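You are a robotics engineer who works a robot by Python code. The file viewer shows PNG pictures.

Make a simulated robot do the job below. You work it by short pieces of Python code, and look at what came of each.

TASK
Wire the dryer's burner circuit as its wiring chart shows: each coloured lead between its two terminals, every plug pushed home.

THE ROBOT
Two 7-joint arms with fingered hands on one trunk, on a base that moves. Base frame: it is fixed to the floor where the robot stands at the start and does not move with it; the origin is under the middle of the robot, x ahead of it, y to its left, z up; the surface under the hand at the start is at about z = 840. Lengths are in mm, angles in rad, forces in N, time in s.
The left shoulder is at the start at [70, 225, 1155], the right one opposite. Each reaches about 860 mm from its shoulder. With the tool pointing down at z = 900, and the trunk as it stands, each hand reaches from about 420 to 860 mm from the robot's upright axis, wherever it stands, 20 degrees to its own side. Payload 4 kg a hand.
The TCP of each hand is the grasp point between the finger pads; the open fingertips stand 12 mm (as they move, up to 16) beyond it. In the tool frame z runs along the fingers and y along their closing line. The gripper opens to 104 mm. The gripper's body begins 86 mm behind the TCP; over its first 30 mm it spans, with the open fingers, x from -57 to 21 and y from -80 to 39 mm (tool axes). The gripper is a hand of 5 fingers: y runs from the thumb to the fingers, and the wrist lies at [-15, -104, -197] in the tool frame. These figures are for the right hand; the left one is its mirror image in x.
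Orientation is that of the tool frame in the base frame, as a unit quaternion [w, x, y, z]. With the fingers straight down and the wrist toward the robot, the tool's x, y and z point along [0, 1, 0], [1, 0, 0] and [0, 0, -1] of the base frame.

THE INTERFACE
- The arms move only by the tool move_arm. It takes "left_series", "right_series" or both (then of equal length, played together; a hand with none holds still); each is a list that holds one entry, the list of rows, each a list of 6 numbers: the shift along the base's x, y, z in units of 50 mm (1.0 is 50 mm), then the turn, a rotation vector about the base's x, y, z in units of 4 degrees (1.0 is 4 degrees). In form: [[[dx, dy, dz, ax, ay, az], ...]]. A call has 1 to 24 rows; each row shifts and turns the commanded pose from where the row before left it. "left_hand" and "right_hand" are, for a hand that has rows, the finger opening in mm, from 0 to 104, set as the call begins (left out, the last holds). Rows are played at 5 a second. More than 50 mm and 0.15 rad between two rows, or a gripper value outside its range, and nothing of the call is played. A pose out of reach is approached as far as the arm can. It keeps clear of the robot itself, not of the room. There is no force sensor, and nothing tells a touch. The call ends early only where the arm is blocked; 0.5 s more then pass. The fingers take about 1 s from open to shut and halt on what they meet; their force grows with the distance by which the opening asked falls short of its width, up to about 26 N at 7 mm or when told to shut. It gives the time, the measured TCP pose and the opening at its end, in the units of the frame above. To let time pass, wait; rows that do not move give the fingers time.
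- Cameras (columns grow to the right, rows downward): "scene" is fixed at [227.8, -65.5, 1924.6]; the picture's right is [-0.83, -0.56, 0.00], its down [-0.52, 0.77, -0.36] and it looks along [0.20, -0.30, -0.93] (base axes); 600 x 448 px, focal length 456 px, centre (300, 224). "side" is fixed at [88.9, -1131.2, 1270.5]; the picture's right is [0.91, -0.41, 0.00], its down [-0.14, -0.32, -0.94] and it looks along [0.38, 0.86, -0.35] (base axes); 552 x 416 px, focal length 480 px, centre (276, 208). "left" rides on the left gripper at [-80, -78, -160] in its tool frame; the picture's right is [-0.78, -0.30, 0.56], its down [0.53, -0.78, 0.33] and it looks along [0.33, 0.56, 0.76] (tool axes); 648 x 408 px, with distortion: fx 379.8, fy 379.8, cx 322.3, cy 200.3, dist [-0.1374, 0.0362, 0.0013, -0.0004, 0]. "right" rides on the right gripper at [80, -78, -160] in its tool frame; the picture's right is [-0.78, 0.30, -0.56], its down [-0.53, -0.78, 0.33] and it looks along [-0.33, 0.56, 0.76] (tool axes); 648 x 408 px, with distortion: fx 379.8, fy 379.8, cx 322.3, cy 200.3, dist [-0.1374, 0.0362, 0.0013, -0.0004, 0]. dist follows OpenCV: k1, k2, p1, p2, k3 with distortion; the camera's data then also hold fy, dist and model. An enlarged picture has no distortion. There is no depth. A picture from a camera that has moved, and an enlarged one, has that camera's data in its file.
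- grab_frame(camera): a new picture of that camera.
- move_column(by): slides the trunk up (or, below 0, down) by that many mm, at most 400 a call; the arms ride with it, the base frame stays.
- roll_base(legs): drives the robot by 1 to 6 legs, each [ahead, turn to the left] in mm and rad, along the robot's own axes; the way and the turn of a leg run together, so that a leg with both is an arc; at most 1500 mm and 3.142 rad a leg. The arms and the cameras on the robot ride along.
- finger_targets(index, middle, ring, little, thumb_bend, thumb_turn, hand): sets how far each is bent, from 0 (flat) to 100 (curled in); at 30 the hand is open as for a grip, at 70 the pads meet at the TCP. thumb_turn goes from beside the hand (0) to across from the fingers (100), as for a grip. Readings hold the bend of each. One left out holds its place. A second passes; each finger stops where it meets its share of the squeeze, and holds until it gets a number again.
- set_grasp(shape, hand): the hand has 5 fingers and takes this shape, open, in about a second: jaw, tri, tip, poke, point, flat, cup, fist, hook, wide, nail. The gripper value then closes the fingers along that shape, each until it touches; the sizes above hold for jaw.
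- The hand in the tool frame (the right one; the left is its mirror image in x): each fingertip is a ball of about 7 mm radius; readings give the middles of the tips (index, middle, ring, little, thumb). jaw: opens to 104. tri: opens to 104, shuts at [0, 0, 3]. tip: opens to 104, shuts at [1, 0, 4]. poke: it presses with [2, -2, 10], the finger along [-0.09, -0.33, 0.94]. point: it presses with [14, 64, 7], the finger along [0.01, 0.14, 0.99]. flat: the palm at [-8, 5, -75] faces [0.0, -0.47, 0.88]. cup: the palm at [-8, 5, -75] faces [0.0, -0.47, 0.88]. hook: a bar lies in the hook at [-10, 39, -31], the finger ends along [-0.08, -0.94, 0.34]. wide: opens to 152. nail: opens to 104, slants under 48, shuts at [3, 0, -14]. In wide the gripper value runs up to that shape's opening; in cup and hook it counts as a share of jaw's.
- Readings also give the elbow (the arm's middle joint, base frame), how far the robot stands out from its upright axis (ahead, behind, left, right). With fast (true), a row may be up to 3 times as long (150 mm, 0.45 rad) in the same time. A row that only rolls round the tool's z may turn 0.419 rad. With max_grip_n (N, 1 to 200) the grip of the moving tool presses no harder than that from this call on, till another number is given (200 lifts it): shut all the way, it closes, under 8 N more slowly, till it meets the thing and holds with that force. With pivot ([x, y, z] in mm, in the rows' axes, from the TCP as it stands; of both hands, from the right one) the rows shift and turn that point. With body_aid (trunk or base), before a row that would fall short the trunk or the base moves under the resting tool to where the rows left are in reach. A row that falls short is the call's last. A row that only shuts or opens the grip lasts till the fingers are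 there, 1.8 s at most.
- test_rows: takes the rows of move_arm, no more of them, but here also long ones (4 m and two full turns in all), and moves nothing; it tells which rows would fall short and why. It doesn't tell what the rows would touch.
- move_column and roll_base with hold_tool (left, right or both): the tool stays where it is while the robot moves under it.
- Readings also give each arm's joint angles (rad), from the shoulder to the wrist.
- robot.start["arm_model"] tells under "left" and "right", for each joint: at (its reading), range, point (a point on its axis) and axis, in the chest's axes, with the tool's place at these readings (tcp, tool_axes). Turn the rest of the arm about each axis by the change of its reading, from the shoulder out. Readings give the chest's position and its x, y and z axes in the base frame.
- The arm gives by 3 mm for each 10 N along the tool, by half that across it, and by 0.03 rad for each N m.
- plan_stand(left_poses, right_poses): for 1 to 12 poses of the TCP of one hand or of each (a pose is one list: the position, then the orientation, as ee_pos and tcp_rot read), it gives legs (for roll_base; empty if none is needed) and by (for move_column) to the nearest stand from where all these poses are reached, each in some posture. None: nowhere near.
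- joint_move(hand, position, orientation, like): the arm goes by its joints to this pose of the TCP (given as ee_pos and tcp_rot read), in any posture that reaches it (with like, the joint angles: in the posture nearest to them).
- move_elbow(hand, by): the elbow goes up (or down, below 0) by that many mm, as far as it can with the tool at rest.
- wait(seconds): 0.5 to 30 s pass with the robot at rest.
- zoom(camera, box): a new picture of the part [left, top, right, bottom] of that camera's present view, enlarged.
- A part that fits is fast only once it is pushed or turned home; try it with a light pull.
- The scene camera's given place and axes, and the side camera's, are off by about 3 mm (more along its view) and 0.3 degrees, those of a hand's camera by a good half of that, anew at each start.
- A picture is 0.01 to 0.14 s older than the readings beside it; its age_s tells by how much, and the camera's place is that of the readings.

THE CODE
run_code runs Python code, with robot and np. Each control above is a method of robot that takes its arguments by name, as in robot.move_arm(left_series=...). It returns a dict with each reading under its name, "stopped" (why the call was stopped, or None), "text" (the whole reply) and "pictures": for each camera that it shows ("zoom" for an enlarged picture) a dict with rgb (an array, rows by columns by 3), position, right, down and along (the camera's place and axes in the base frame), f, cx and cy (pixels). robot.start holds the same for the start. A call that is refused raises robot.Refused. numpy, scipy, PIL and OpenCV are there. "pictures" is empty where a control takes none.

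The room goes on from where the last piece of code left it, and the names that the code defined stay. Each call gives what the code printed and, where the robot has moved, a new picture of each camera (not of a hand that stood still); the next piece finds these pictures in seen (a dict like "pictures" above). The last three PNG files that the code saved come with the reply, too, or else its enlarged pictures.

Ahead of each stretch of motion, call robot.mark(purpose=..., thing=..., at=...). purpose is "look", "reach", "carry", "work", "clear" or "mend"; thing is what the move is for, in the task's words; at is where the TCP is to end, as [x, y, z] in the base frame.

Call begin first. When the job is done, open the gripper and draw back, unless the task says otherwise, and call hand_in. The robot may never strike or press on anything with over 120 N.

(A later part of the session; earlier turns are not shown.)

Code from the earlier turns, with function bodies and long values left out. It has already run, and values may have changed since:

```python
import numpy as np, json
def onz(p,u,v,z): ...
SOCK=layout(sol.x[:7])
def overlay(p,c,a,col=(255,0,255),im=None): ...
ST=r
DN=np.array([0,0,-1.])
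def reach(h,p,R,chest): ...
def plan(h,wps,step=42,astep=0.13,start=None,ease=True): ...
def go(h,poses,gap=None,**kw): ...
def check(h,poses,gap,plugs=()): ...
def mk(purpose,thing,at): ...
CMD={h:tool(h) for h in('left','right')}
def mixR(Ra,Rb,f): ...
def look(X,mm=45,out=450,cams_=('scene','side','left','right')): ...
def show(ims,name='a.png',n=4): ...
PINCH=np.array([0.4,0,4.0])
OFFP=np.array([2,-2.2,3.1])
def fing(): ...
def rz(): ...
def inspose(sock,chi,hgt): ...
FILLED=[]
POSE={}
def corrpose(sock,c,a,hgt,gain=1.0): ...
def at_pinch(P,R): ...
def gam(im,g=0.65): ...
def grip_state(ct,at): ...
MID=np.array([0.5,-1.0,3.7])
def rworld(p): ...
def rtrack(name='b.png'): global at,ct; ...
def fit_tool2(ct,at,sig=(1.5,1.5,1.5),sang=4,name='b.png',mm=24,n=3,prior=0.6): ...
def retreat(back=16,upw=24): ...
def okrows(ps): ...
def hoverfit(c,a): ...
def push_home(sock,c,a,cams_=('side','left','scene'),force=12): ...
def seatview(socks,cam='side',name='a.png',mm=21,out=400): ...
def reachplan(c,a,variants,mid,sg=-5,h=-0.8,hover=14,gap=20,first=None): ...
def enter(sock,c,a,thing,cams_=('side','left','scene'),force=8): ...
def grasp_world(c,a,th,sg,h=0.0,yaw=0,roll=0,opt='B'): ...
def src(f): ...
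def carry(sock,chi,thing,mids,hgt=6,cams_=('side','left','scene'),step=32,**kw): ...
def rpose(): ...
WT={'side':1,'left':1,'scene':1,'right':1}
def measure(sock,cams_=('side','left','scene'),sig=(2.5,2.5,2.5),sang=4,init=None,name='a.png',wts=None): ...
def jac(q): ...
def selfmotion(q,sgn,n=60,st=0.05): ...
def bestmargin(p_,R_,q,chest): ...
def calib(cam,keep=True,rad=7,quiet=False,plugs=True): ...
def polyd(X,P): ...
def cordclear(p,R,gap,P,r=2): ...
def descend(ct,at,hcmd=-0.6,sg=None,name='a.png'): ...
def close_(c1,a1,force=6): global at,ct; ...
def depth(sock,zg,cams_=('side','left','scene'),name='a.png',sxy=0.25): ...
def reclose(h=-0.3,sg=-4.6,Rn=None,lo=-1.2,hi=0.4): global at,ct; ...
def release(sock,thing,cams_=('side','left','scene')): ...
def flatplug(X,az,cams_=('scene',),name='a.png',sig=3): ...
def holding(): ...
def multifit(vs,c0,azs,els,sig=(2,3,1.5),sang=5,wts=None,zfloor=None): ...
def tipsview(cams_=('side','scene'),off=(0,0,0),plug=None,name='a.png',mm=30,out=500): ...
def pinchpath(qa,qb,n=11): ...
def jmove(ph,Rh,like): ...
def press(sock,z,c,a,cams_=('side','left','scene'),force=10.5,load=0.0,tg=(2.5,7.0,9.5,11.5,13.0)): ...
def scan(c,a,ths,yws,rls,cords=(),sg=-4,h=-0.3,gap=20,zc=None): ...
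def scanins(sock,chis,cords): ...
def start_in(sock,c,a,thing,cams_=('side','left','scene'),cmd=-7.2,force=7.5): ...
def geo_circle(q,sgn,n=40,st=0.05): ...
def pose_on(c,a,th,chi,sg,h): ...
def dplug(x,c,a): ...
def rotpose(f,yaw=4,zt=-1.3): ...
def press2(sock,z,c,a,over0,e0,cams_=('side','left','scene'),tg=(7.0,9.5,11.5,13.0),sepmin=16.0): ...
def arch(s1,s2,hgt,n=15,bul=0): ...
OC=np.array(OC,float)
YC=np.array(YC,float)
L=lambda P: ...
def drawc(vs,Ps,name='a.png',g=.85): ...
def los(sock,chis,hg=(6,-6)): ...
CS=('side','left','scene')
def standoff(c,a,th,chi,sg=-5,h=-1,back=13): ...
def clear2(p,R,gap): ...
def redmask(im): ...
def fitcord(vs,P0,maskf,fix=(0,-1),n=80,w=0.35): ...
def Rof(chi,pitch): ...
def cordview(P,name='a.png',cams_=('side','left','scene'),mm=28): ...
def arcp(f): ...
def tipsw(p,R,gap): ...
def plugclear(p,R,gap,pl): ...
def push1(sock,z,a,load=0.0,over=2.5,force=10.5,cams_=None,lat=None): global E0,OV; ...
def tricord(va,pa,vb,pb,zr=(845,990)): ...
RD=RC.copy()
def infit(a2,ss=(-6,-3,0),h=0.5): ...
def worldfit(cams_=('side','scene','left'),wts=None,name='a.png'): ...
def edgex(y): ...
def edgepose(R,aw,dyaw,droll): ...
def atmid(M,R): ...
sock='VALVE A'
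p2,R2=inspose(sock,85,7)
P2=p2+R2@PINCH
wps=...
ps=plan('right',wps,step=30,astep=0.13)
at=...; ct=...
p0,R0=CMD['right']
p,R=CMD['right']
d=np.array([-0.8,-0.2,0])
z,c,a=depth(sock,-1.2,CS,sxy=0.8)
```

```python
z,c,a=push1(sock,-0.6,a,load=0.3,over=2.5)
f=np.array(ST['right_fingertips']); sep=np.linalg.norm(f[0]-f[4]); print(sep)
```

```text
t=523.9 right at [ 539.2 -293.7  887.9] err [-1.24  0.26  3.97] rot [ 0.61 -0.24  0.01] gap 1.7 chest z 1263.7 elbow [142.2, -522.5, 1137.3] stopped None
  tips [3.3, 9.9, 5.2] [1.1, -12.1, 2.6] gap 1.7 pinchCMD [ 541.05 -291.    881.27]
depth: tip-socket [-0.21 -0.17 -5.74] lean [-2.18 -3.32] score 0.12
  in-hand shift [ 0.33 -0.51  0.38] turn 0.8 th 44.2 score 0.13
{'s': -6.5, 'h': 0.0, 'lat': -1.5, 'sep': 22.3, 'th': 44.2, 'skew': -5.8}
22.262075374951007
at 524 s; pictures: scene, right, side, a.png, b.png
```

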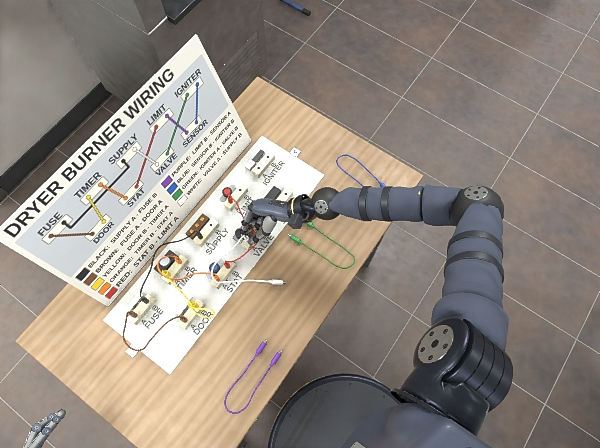

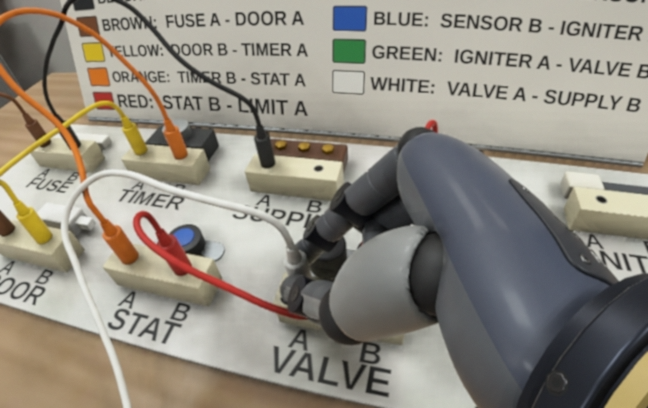

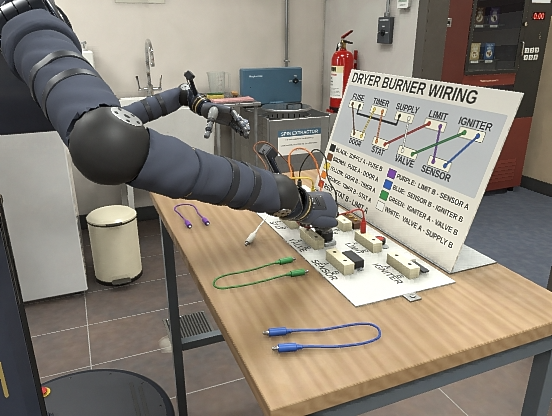

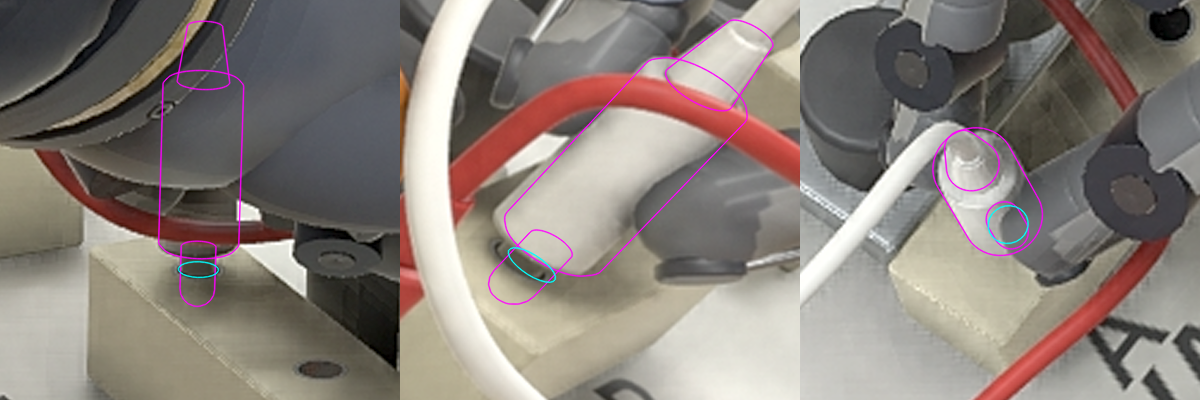

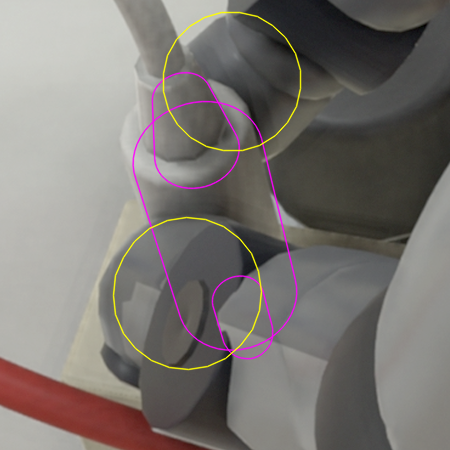

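```python
calib('left',False); WT['side']=0.5
ct,at,s_=fit_tool2(ct-at*3,at,(1.5,1.5,1.5),3,mm=22); print(grip_state(ct,at),s_)
z=press2(sock,z,c,a,2.5,E0,CS,tg=(7.5,10,12,13.5))
```

```text
calib left [-2.18 -1.01 -4.02  0.11 -0.18 -0.08] {'SUPPLY B': 0.1, 'LIMIT B': 0.3, 'IGNITER A': 0.1, 'IGNITER B': 0.1, 'FUSE A*': 0.3, 'DOOR A*': 0.1, 'SUPPLY A*': 0.3, 'FUSE B*': 2.3, 'DOOR B*': 0.6, 'TIMER A*': 0.7, 'STAT A*': 0.5}
{'s': -3.5, 'h': 0.0, 'lat': -0.9, 'sep': 22.3, 'th': 45.8, 'skew': -3.1} 0.17731675158657068
t=524.7 right at [ 539.6 -295.7  883.8] err [-0.38 -1.05  4.87] rot [ 0.61 -0.24  0.01] gap 1.7 chest z 1263.6 elbow [141.0, -520.9, 1132.3] stopped None
depth: tip-socket [-0.43  0.03 -9.37] lean [ 0.36 -0.37] score 0.13
  in-hand shift [0.62 0.33 0.14] turn 3.2 th 44.3 score 0.18
  overtravel 7.5 sep 22.3 dx 2.2
t=525.9 right at [ 539.5 -294.5  885.7] err [-0.48  0.15 -0.89] rot [ 0.38  0.23 -0.09] gap 1.6 chest z 1263.4 elbow [138.9, -523.1, 1140.1] stopped None
  tips [3.3, 9.9, 5.2] [-0.6, -11.9, 3.5] gap 1.6 pinchCMD [ 540.59 -291.7   883.93]
depth: tip-socket [ 0.04  0.2  -9.93] lean [0.75 0.48] score 0.11
after pull -9.93
at 526 s; pictures: scene, side, b.png, a.png
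```

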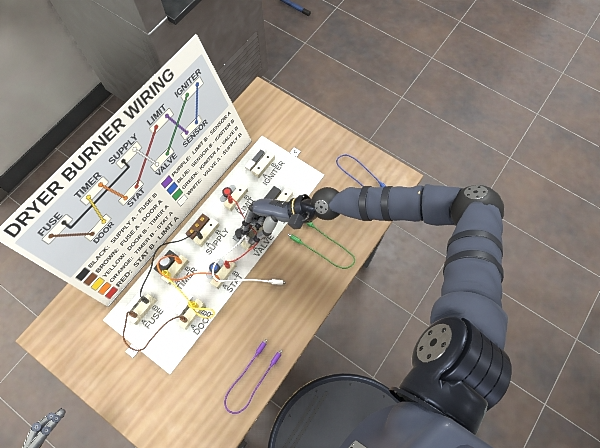

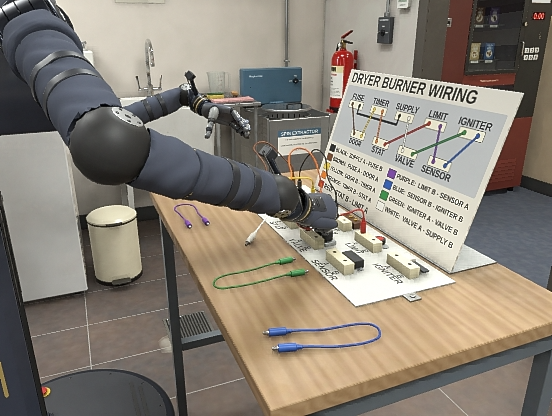

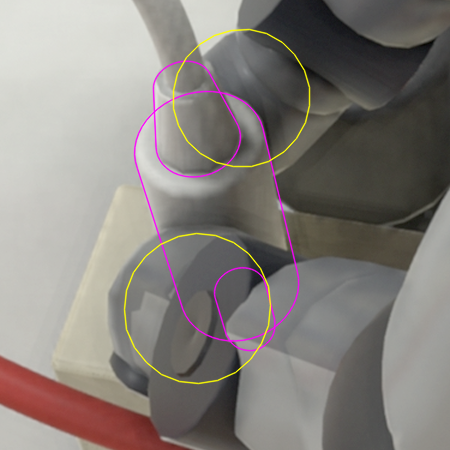

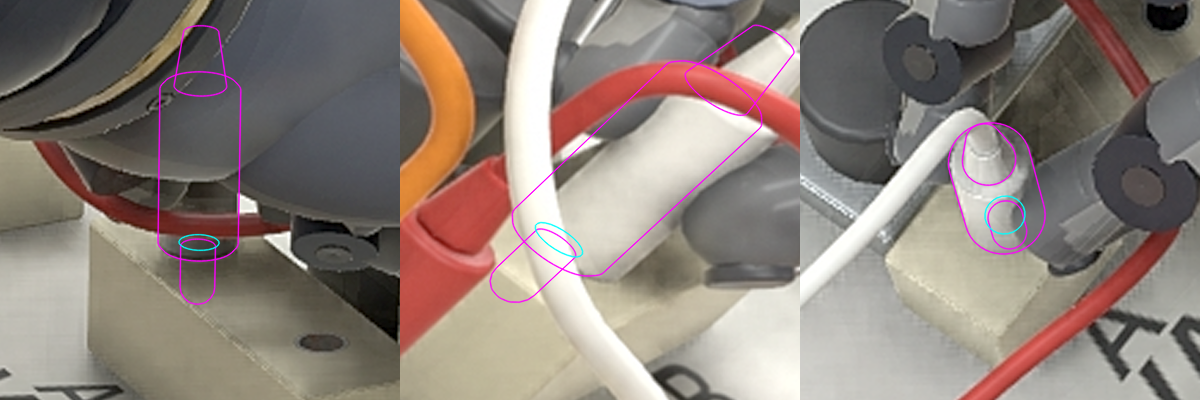

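```python
calib('left',False); z=release(sock,'white plug in VALVE A',CS); print(z,FILLED[-2:]); SKIP=[]
X=np.array([450,-220,870.]); vs2=look(X,110,600,('scene','side','left')); show([gam(p['rgb'],.95) for p in vs2],'b.png')
```

```text
calib left [-1.86 -1.27 -2.93 -0.01 -0.07 -0.16] {'SUPPLY B': 0.1, 'IGNITER A': 0.0, 'IGNITER B': 0.0, 'FUSE A*': 0.2, 'DOOR A*': 0.2, 'SUPPLY A*': 0.2, 'FUSE B*': 0.8, 'DOOR B*': 0.6, 'TIMER A*': 0.7, 'STAT A*': 0.5, 'TIMER B*': 0.5}
t=527.3 right at [ 539.3 -294.7  886.8] err [-0.68 -0.05  0.21] rot [0.45 0.1  0.04] gap 25.1 chest z 1263.5 elbow [141.0, -523.8, 1137.2] stopped None
depth: tip-socket [  0.12   0.04 -10.07] lean [1.28 0.57] score 0.17
-10.065323427784733 ['LIMIT A', 'VALVE A']
at 527 s; pictures: scene, right, side, a.png, b.png
```

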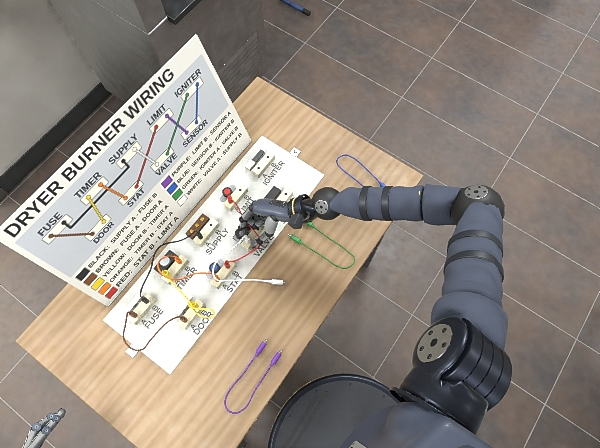

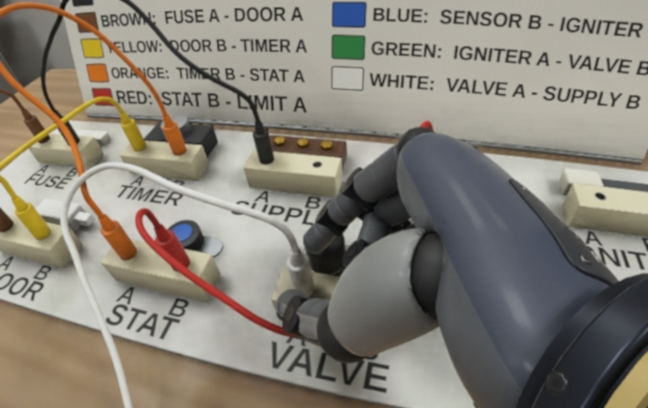

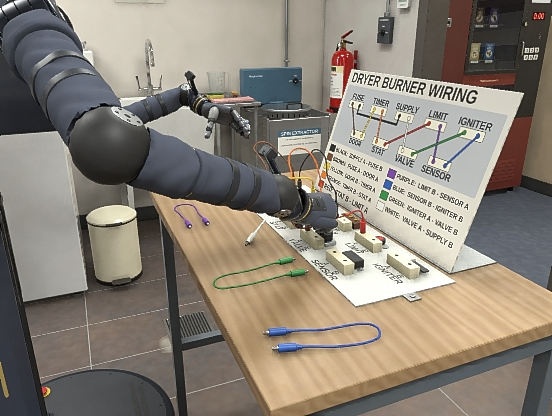

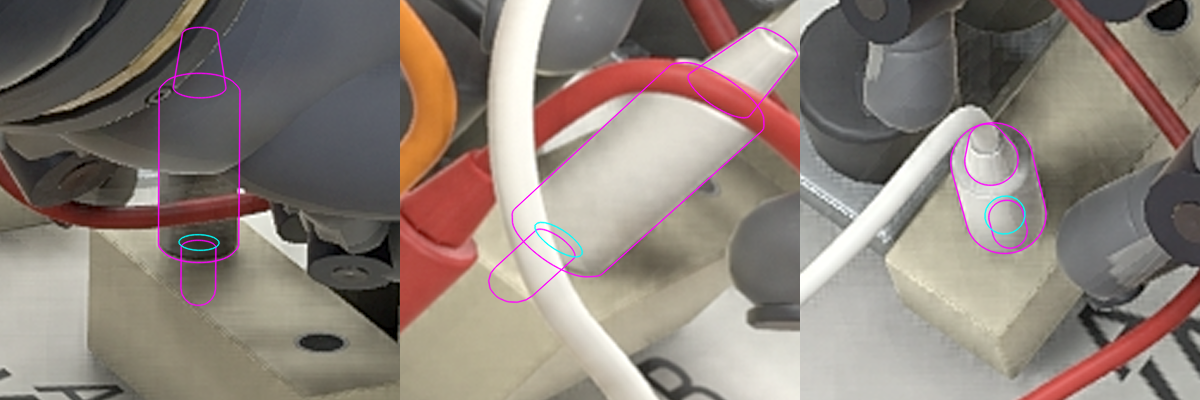

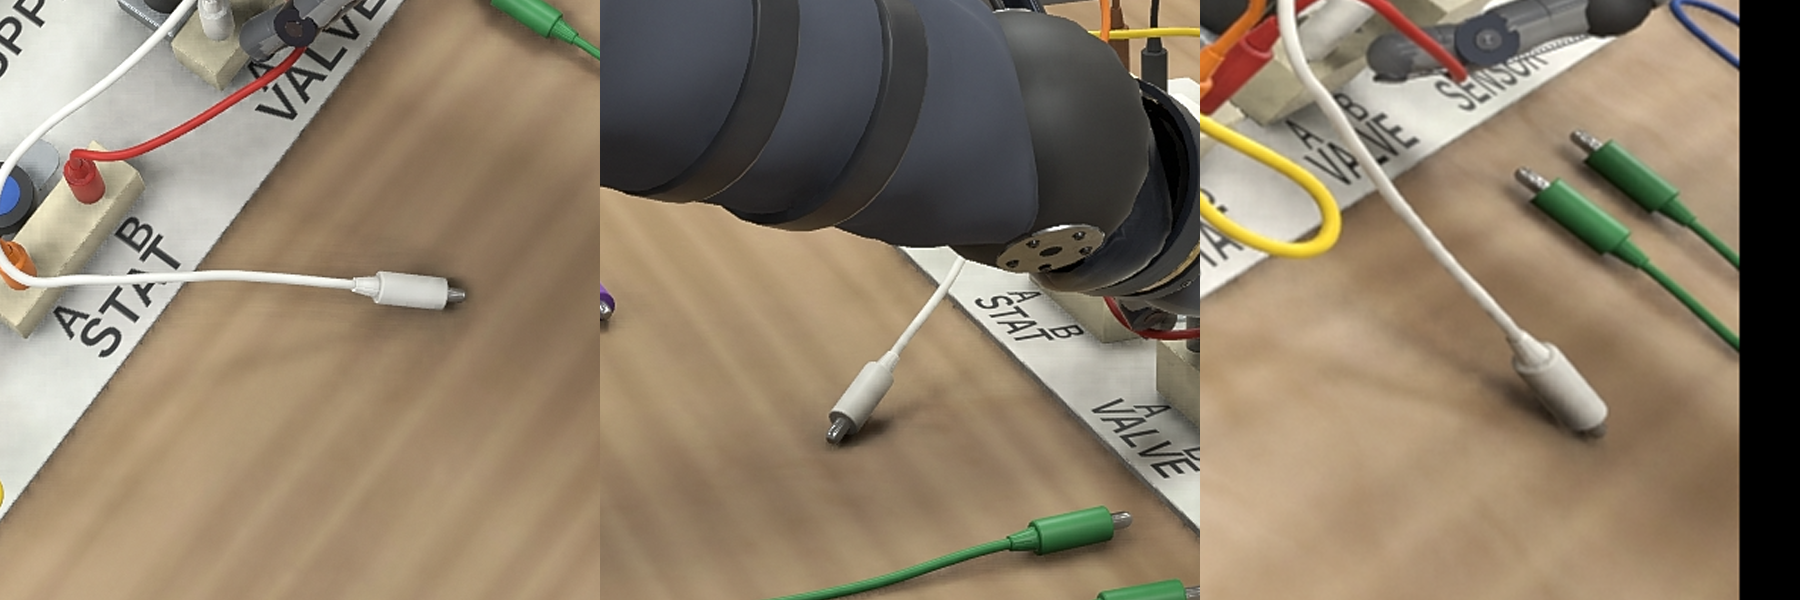

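```python
X0=np.array(onz(vs2[0],412,291,849)); vs=look(X0,32,400,('scene','side','left'))
cW,aW=multifit(vs,X0,(-148,),(-18,-26,-32),sig=(2,2,2),sang=4)
show([overlay(p,cW,aW) for p in vs],'a.png')
A1=tricord(vs2[0],[(340,284),(260,277),(180,277),(100,281),(45,283)],vs2[2],[(325,345),(290,305),(235,250),(185,190),(140,130),(100,70),(88,10),(90,-20)],(850,960)); print(np.round(A1).astype(int).tolist())
ch=np.array(ST['chest position']); print(ch)
for dz in(0,80):
  for th in(38,45,52):
    o=[]
    for yw in(0,12,24):
        p1,R1=grasp_world(cW,aW,th,-5,h=-1,yaw=yw,roll=1e-3); b=reach('right',p1,R1,ch+[0,0,dz]); o.append(None if b is None else (round(float(b[0]),2),np.round(b[1],1).tolist()))
    print(dz,th,o)
```

```text
[ 422.95 -249.26  847.35] az -145.9 el -24.1 0.338
   [ 423.01 -249.25  847.36] az -145.8 el -24.2 0.338
   [ 423.05 -249.25  847.34] az -145.9 el -24.1 0.338
[[444, -235, 859, 0], [467, -219, 870, 1], [488, -201, 883, 0], [507, -182, 898, 1], [520, -169, 908, 0]]
[   1.    -0.4 1263.5]
0 38 [(0.17, [0.2, -0.2, -0.1, 1.7, -1.0, -1.8, 0.6]), (0.22, [0.1, -0.1, -0.2, 1.8, -0.9, -1.8, 0.5]), (0.26, [0.0, -0.0, -0.3, 1.9, -0.8, -1.7, 0.5])]
0 45 [(0.19, [0.1, -0.2, -0.1, 1.8, -0.9, -1.8, 0.7]), (0.23, [0.0, -0.2, -0.2, 1.9, -0.9, -1.7, 0.5]), (0.3, [0.0, 0.0, -0.3, 2.0, -0.7, -1.7, 0.5])]
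0 52 [(0.21, [0.1, -0.2, -0.1, 1.9, -0.9, -1.7, 0.7]), (0.26, [0.0, -0.0, -0.2, 2.0, -0.7, -1.7, 0.7]), (0.34, [-0.0, 0.1, -0.2, 2.1, -0.6, -1.7, 0.6])]
80 38 [(0.24, [0.1, -0.1, -0.2, 1.5, -0.9, -1.8, 0.9]), (0.34, [0.1, -0.1, -0.3, 1.6, -0.8, -1.7, 0.8]), (0.39, [-0.0, -0.0, -0.3, 1.7, -0.8, -1.6, 0.6])]
80 45 [(0.3, [0.1, -0.1, -0.2, 1.6, -0.8, -1.7, 0.9]), (0.36, [0.0, -0.0, -0.2, 1.7, -0.8, -1.6, 0.8]), (0.29, [0.1, 0.4, -0.7, 1.8, -0.3, -1.7, 1.0])]
80 52 [(0.33, [0.0, -0.1, -0.2, 1.7, -0.7, -1.6, 1.0]), (0.26, [0.1, 0.4, -0.6, 1.8, -0.3, -1.7, 1.2]), (0.4, [0.1, 0.4, -0.6, 1.9, -0.3, -1.6, 1.1])]
at 527 s; pictures: a.png
```

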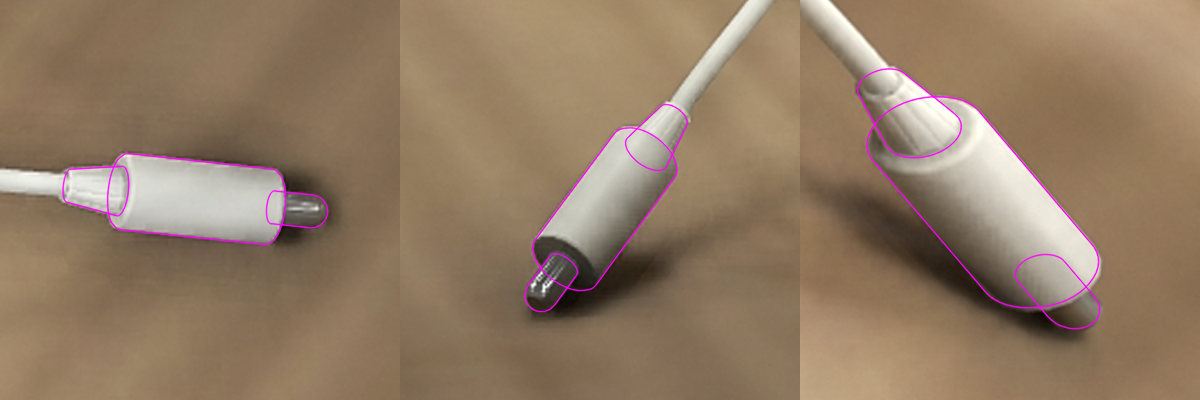

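```python
WC=np.r_[[cW-aW*21],A1[:,:3],[(535,-165,922),(552,-190,930),(552,-235,928),(543,-275,920),(539,-289,898)]]
drawc([vs2[0],vs2[2]],[WC],'c.png')
for th,yw in((42,0),(42,10),(42,20)):
    p1,R1=grasp_world(cW,aW,th,-5.5,h=-1,yaw=yw,roll=1e-3); q=p1-OFFP
    print(th,yw,clear2(q,R1,20),[cordclear(q,R1,20,P) for P in(WC[2:],OC,YC,RD)],tipsw(p1,R1,20)[:,2]-836.75)
p1,R1=grasp_world(cW,aW,42,-5.5,h=-1,yaw=10,roll=1e-3); dwW=np.cross(R1[:,1],aW); dwW*=np.sign(dwW@R1[:,2])/np.linalg.norm(dwW); print(dwW)
ph=p1-dwW*18; p0,R0=CMD['right']; PH=ph+R1@PINCH
pr,Rr=retreat(14,34)
wps=[(pr,Rr,16),at_pinch([505,-310,955],mixR(R0,R1,0.22)),at_pinch([440,-285,925],mixR(R0,R1,0.72)),at_pinch(PH+[-4,-4,18],mixR(R0,R1,0.98)),(ph,R1,10)]
ps=plan('right',wps,step=32,astep=0.13); print(len(ps),check('right',ps[2:],20,FILLED)); print([min(cordclear(p-OFFP,R,20,P)[0] for p,R in ps[3:]) for P in(WC[1:],RD,OC,YC)])
print(okrows(ps))
```

```text
42 0 {'table': (3.1, 0), 'chart': (225.0, 22), 'blocks': (49.7, 2), 'plugs': (54.0, 2)} [(33.3, 5), (49.7, 22), (36.8, 22), (22.4, 15)] [11.63 13.23]
42 10 {'table': (3.1, 0), 'chart': (237.2, 2), 'blocks': (47.7, 2), 'plugs': (52.8, 2)} [(28.1, 2), (75.5, 15), (47.6, 22), (23.6, 15)] [11.63 13.23]
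42 20 {'table': (3.1, 0), 'chart': (235.7, 2), 'blocks': (48.3, 2), 'plugs': (51.2, 2)} [(20.9, 2), (73.8, 15), (58.7, 22), (26.3, 15)] [11.63 13.23]
[ 0.3   0.29 -0.91]
17 (15, 0.03, {'table': (29.6, 1, 14), 'chart': (162.5, 8, 0), 'blocks': (53.0, 13, 0), 'plugs': (18.4, 3, 0)})
[20.6, 9.1, 80.7, 63.7]
True
at 527 s; pictures: scene, side, c.png
```

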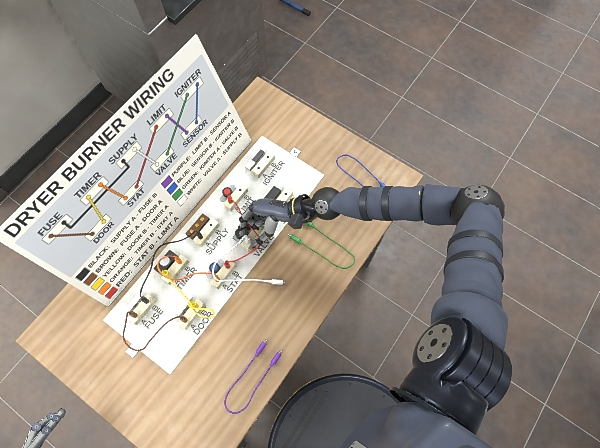

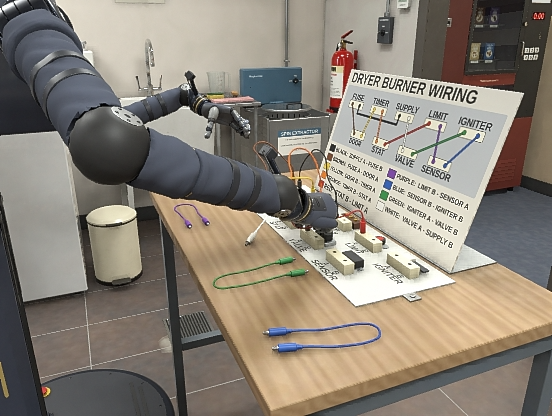

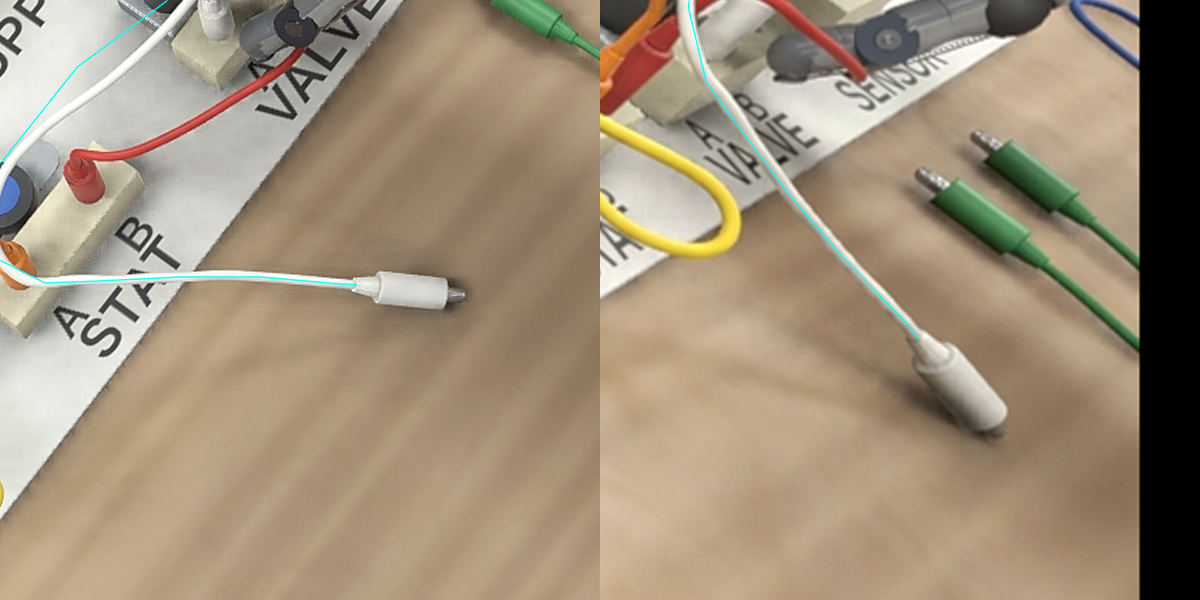

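```python
mk('reach','free plug of the white lead',p1)
go('right',ps,gap=21); print(ST['right_joint angles']); fing()
vs=look(cW,32,400,('scene','side','left')); cW,aW=multifit(vs,cW,(-146,),(-24,),sig=(3,3,2),sang=5,wts=[.3,1,1])
show([overlay(p,cW,aW) for p in vs]+seatview(['VALVE A'],'side'),'a.png')
ct,at=hoverfit(cW,aW)
```

```text
t=531.4 right at [ 423.8 -254.2  871.2] err [-1.76 -0.62 -0.56] rot [ 0.2  -0.19  0.04] gap 22.0 chest z 1265.4 elbow [312.8, -418.0, 1150.0] stopped None
[1.14, 0.682, -1.733, 1.925, 0.719, -1.955, 1.974]
  tips [-0.6, 18.2, 3.8] [0.4, -18.0, 2.7] gap 22.0 pinchCMD [ 424.66 -254.46  867.94]
   [ 422.9  -249.51  847.58] az -145.9 el -24.1 0.197
{'s': -5.0, 'h': 17.6, 'lat': -3.4, 'sep': 36.2, 'th': 42.1, 'skew': -10.3} 0.33 offset [-0.57  1.78  0.27]
at 531 s; pictures: scene, right, side, a.png, b.png
```

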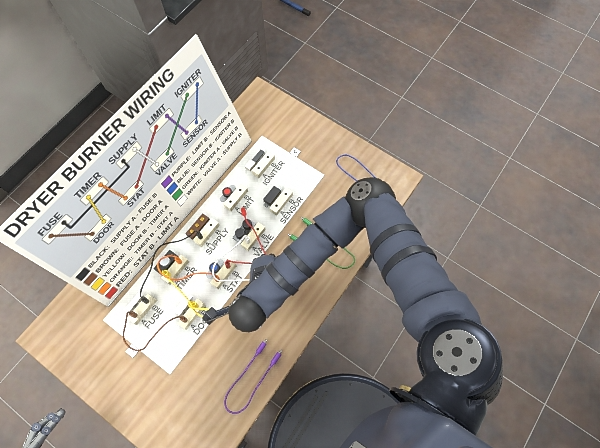

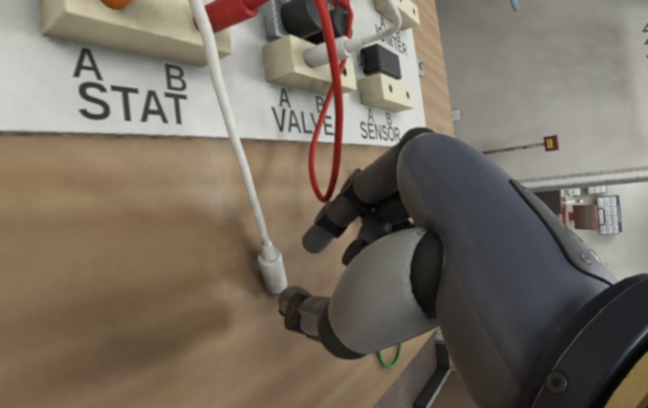

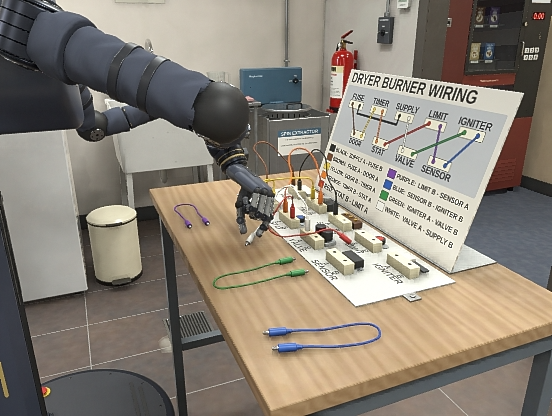

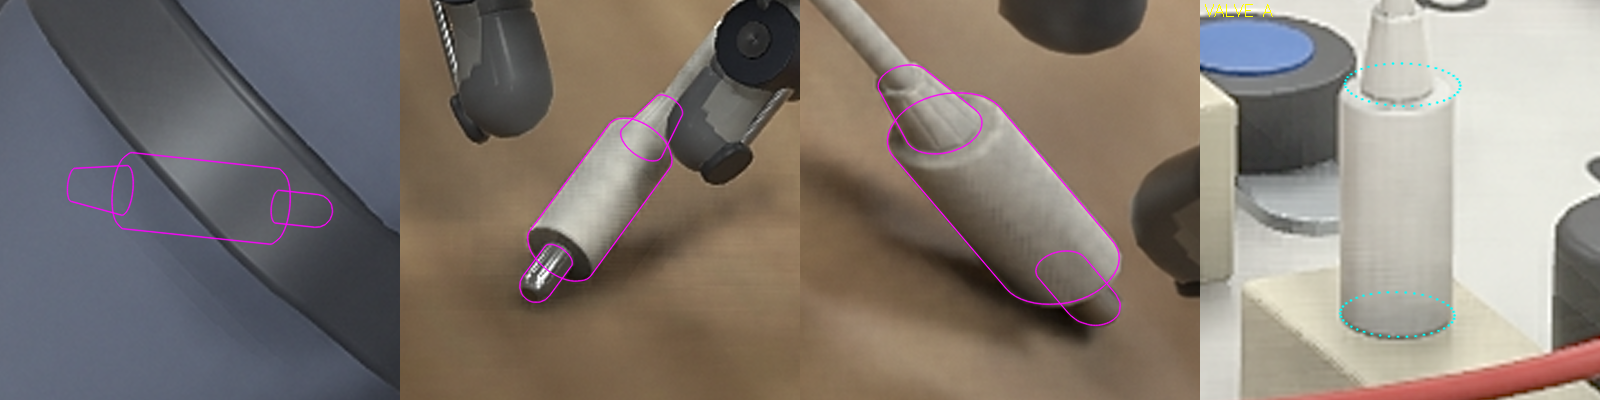

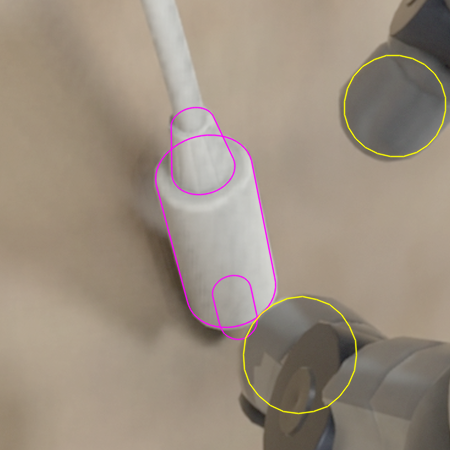

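```python
calib('right',False,quiet=True); X=np.array([530,-300,880.]); vs2=look(X,130,620,('side','scene','left')); POSE.pop('right',None); show([gam(p['rgb'],.85) for p in vs2],'b.png')
vs=look(np.array([460,-285,885.]),55,600,('side','left','right')); show([gam(p['rgb'],.7) for p in vs],'a.png')
```

```text
at 531 s; pictures: b.png, a.png
```

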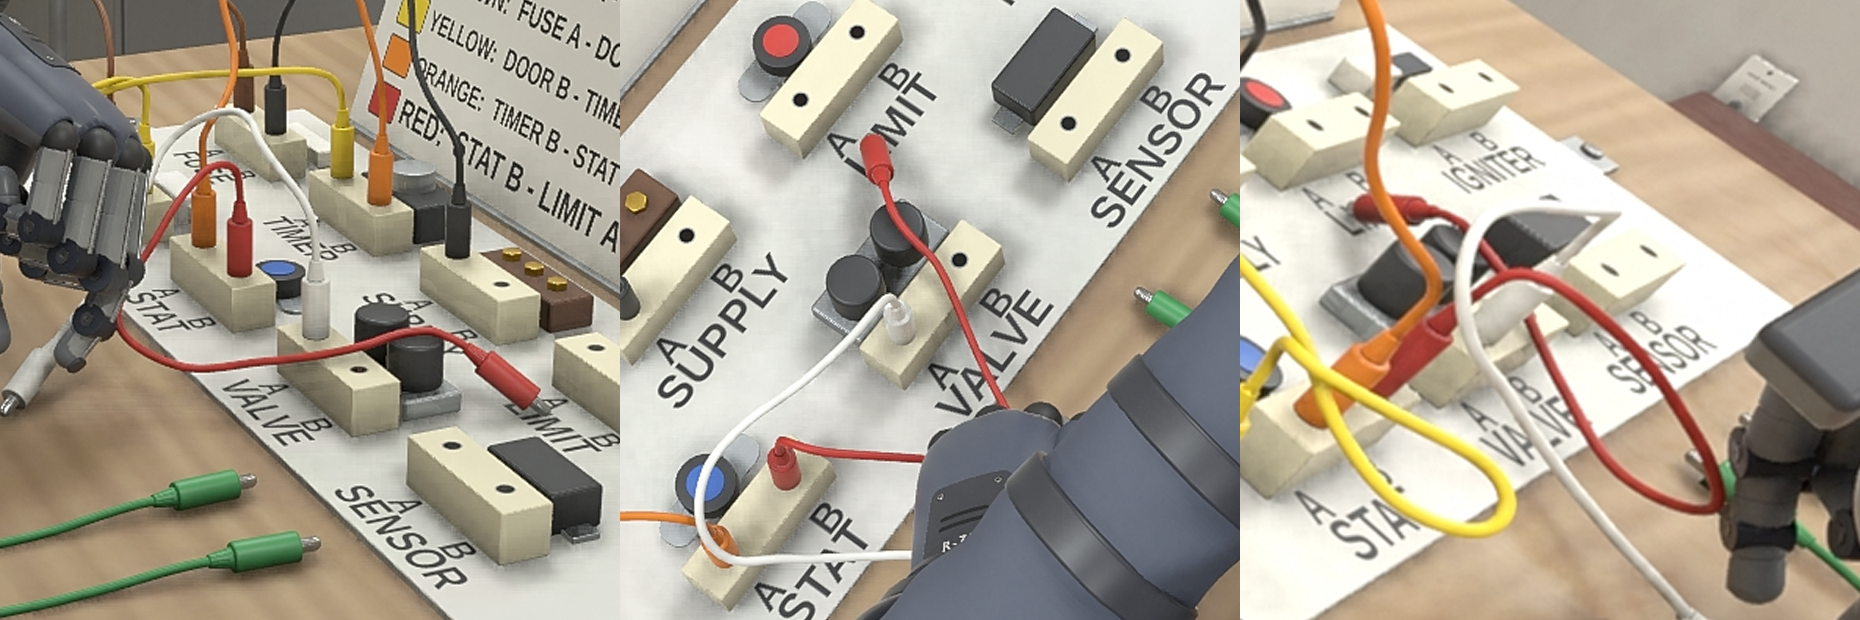

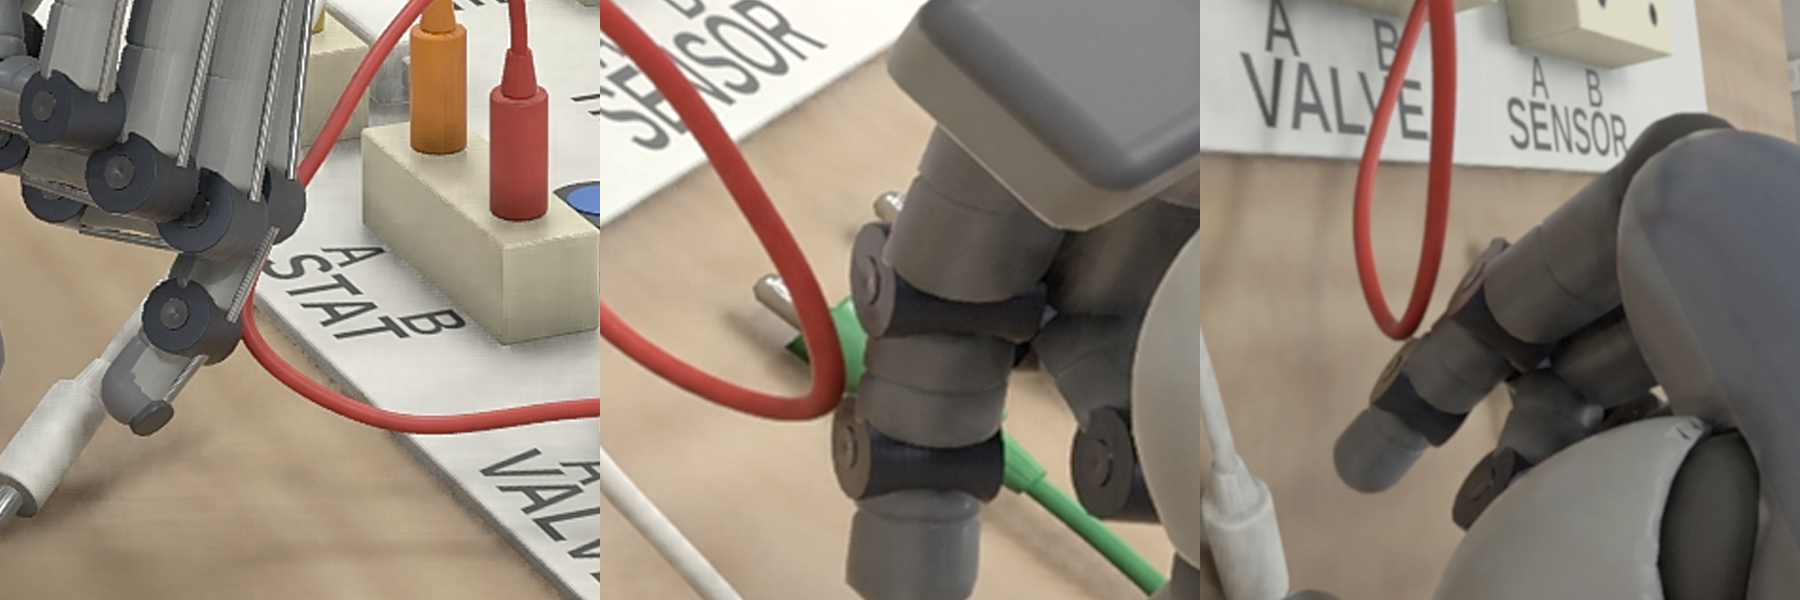

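```python
FILLED.remove('LIMIT A')
show(seatview(['STAT B','STAT A','VALVE A'],'side'),'c.png')
p,R=CMD['right']; cw=p+R@ct; aw=R@at; dw=np.cross(R[:,1],aw); dw*=np.sign(dw@R[:,2])/np.linalg.norm(dw)
p1=cw+aw*(-5.5)-dw*(-1.0)-R@MID; print(p1-p)
lat=(p1-p)-dw*((p1-p)@dw)
ps=[(p+lat+dw*6,R),(p+lat+dw*13,R),(p1,R)]
if okrows(ps):
    go('right',ps); fing()
    c1,a1,s_=fit_tool2(R.T@(cw-p1),at,(1,1,1.5),1.5,'b.png',n=2); g=grip_state(c1,a1); print('astride',g,round(s_,2))
    tipsview(('side','left'),plug=(cW,aW),name='a.png',out=480)
```

```text
[  4.73   6.68 -15.94]
t=532.4 right at [ 430.7 -249.   856. ] err [ 0.41 -2.1   0.19] rot [ 0.22 -0.18  0.15] gap 22.0 chest z 1262.7 elbow [324.1, -406.4, 1152.8] stopped None
  tips [-0.6, 18.2, 3.8] [0.4, -18.0, 2.7] gap 22.0 pinchCMD [ 429.39 -247.78  852.  ]
astride {'s': -7.1, 'h': -0.3, 'lat': -3.0, 'sep': 36.2, 'th': 41.9, 'skew': -9.5} 0.2
at 532 s; pictures: scene, right, side, c.png, b.png, a.png
```

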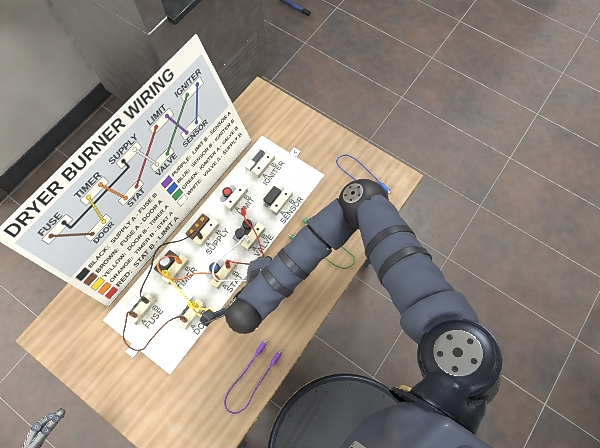

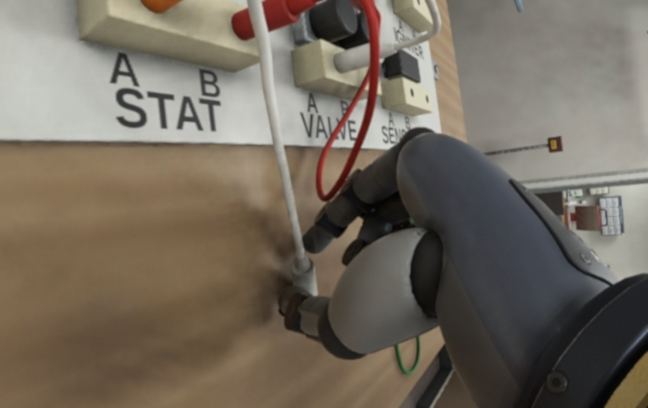

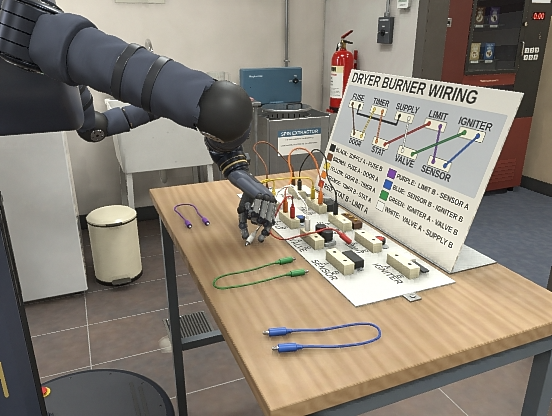

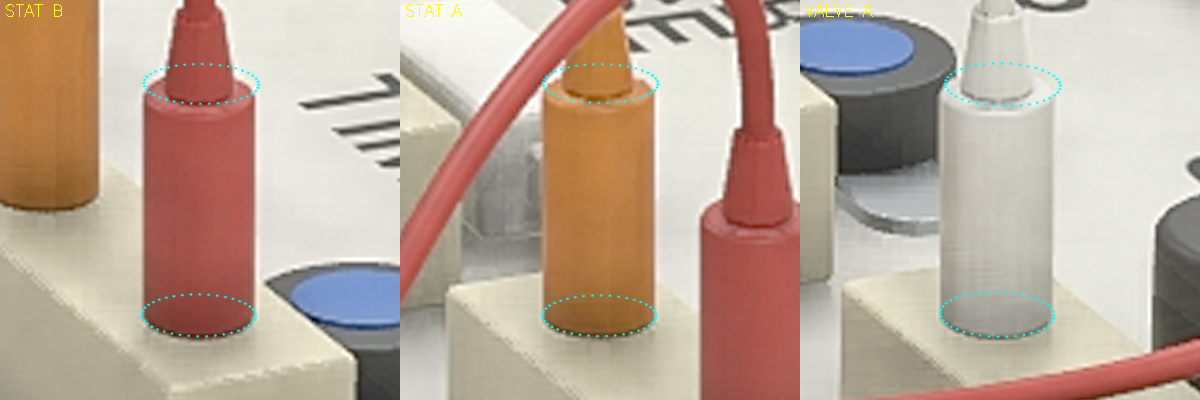

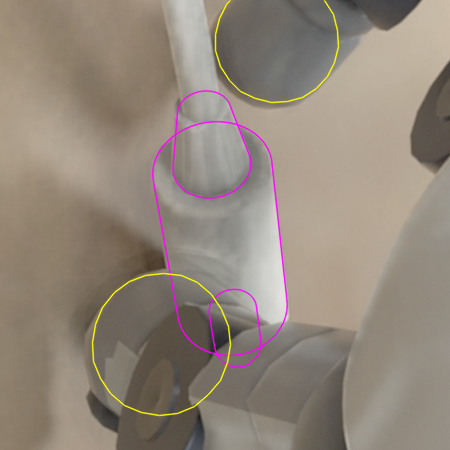

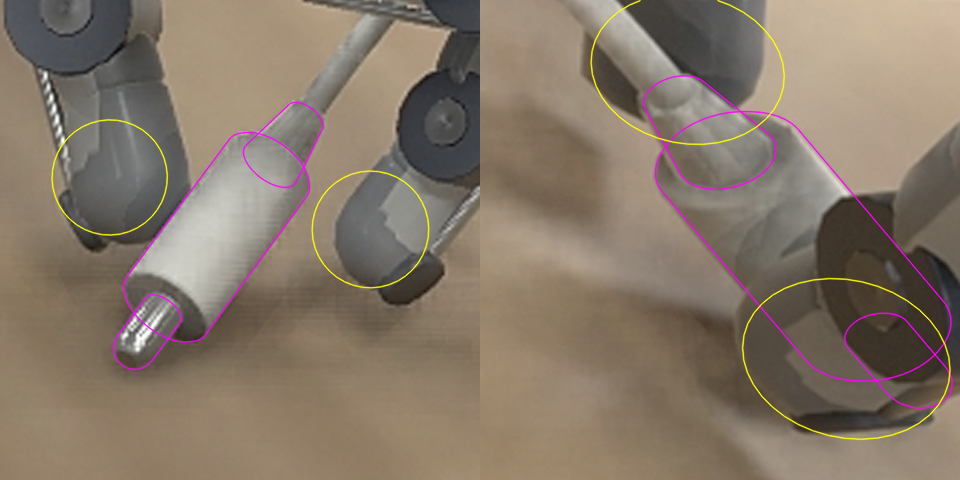

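```python
p,R=CMD['right']; d=R[:,1]*(-2.6)+aw*1.6+dw*0.7
go('right',[(p+d,R)])
c1,a1,s_=fit_tool2(c1-R.T@d,a1,(1,1,1.5),1.5,'b.png',n=2); g=grip_state(c1,a1); print('astride',g,round(s_,2))
if -2<g['h']<0.2 and abs(g['lat'])<2.2:
    g=close_(c1,a1,6); print(holding()); c,a=worldfit(('side','left'))
```

```text
t=532.9 right at [ 426.9 -246.6  855.4] err [-0.55 -0.96  0.86] rot [ 0.11 -0.22  0.17] gap 22.0 chest z 1263.5 elbow [324.1, -404.2, 1160.1] stopped None
astride {'s': -3.9, 'h': -0.7, 'lat': -0.6, 'sep': 36.2, 'th': 43.0, 'skew': -11.0} 0.28
t=534.6 right at [ 426.9 -246.4  855.3] err [-0.55 -0.76  0.76] rot [ 0.22 -0.18  0.15] gap 6.0 chest z 1263.4 elbow [321.4, -404.1, 1157.2] stopped None
  tips [1.9, 7.5, 4.0] [0.7, -13.3, 3.0] gap 6.0 pinchCMD [ 426.55 -246.51  850.72]
closed {'s': -5.3, 'h': -0.3, 'lat': 0.3, 'sep': 20.9, 'th': 47.4, 'skew': -2.1} 0.27
True
world [ 421.66 -247.72  846.75] az -137.4 el -19.2 d [ 1.78 -2.41  0.51] 0.2
at 535 s; pictures: scene, right, side, b.png, a.png
```

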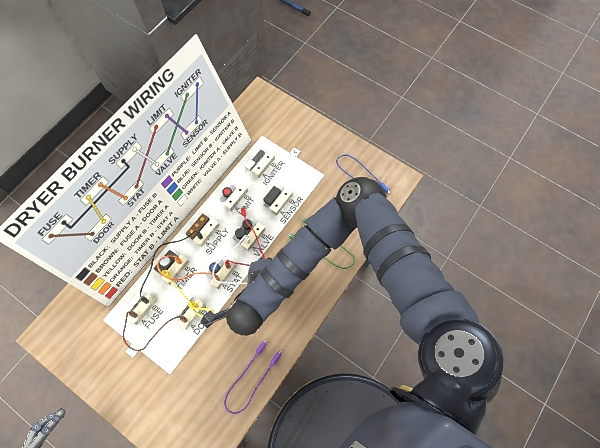

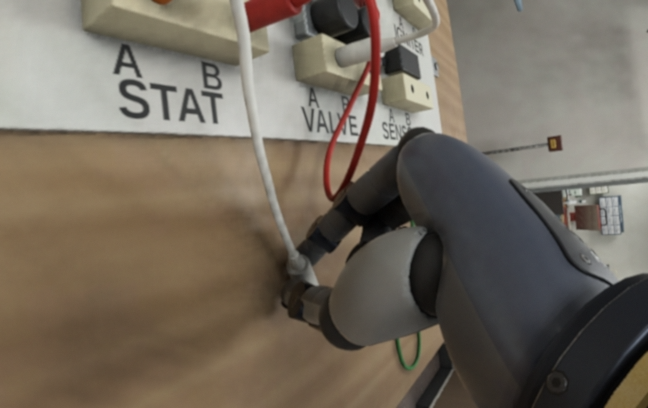

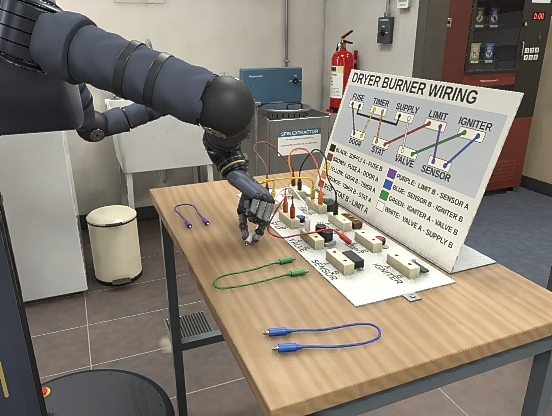

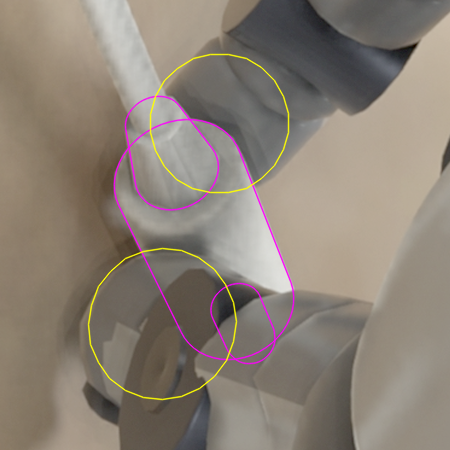

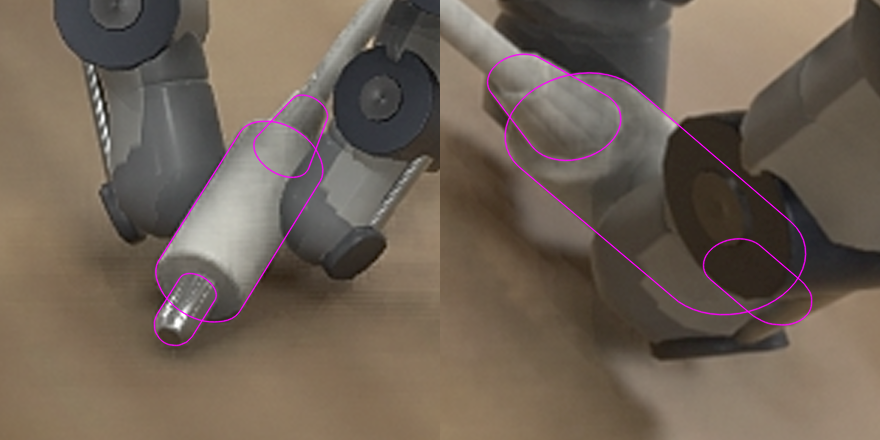

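```python
mk('carry','white plug to SUPPLY B',SOCK['SUPPLY B']+[0,0,35])
p,R=CMD['right']; ps=plan('right',[(p+[-8,0,20],R),(p+[-8,0,62],R)],step=22)
if okrows(ps):
    go('right',ps); fing(); print(holding(),ST['right_joint angles'])
    ct,at,s_=fit_tool2(ct,at,(1.,1.,1.),4,mm=22); g=grip_state(ct,at); print(g,round(s_,2))
    calib('right',False,quiet=True); X=np.array([520,-280,880.]); vs2=look(X,125,620,('side','scene','left')); POSE.pop('right',None); show([gam(q['rgb'],.85) for q in vs2],'a.png')
```

```text
t=535.7 right at [ 418.4 -244.7  918.5] err [-1.05  0.94  1.96] rot [ 0.36 -0.24  0.13] gap 5.7 chest z 1262.9 elbow [342.4, -408.7, 1221.5] stopped None
  tips [1.9, 7.5, 4.0] [0.7, -13.3, 3.0] gap 5.7 pinchCMD [ 418.55 -246.51  912.72]
True [1.447, 0.646, -1.96, 2.028, 0.979, -1.902, 2.122]
{'s': -5.1, 'h': -0.3, 'lat': 0.2, 'sep': 20.9, 'th': 47.8, 'skew': -2.9} 0.26
at 536 s; pictures: scene, right, side, b.png, a.png
```

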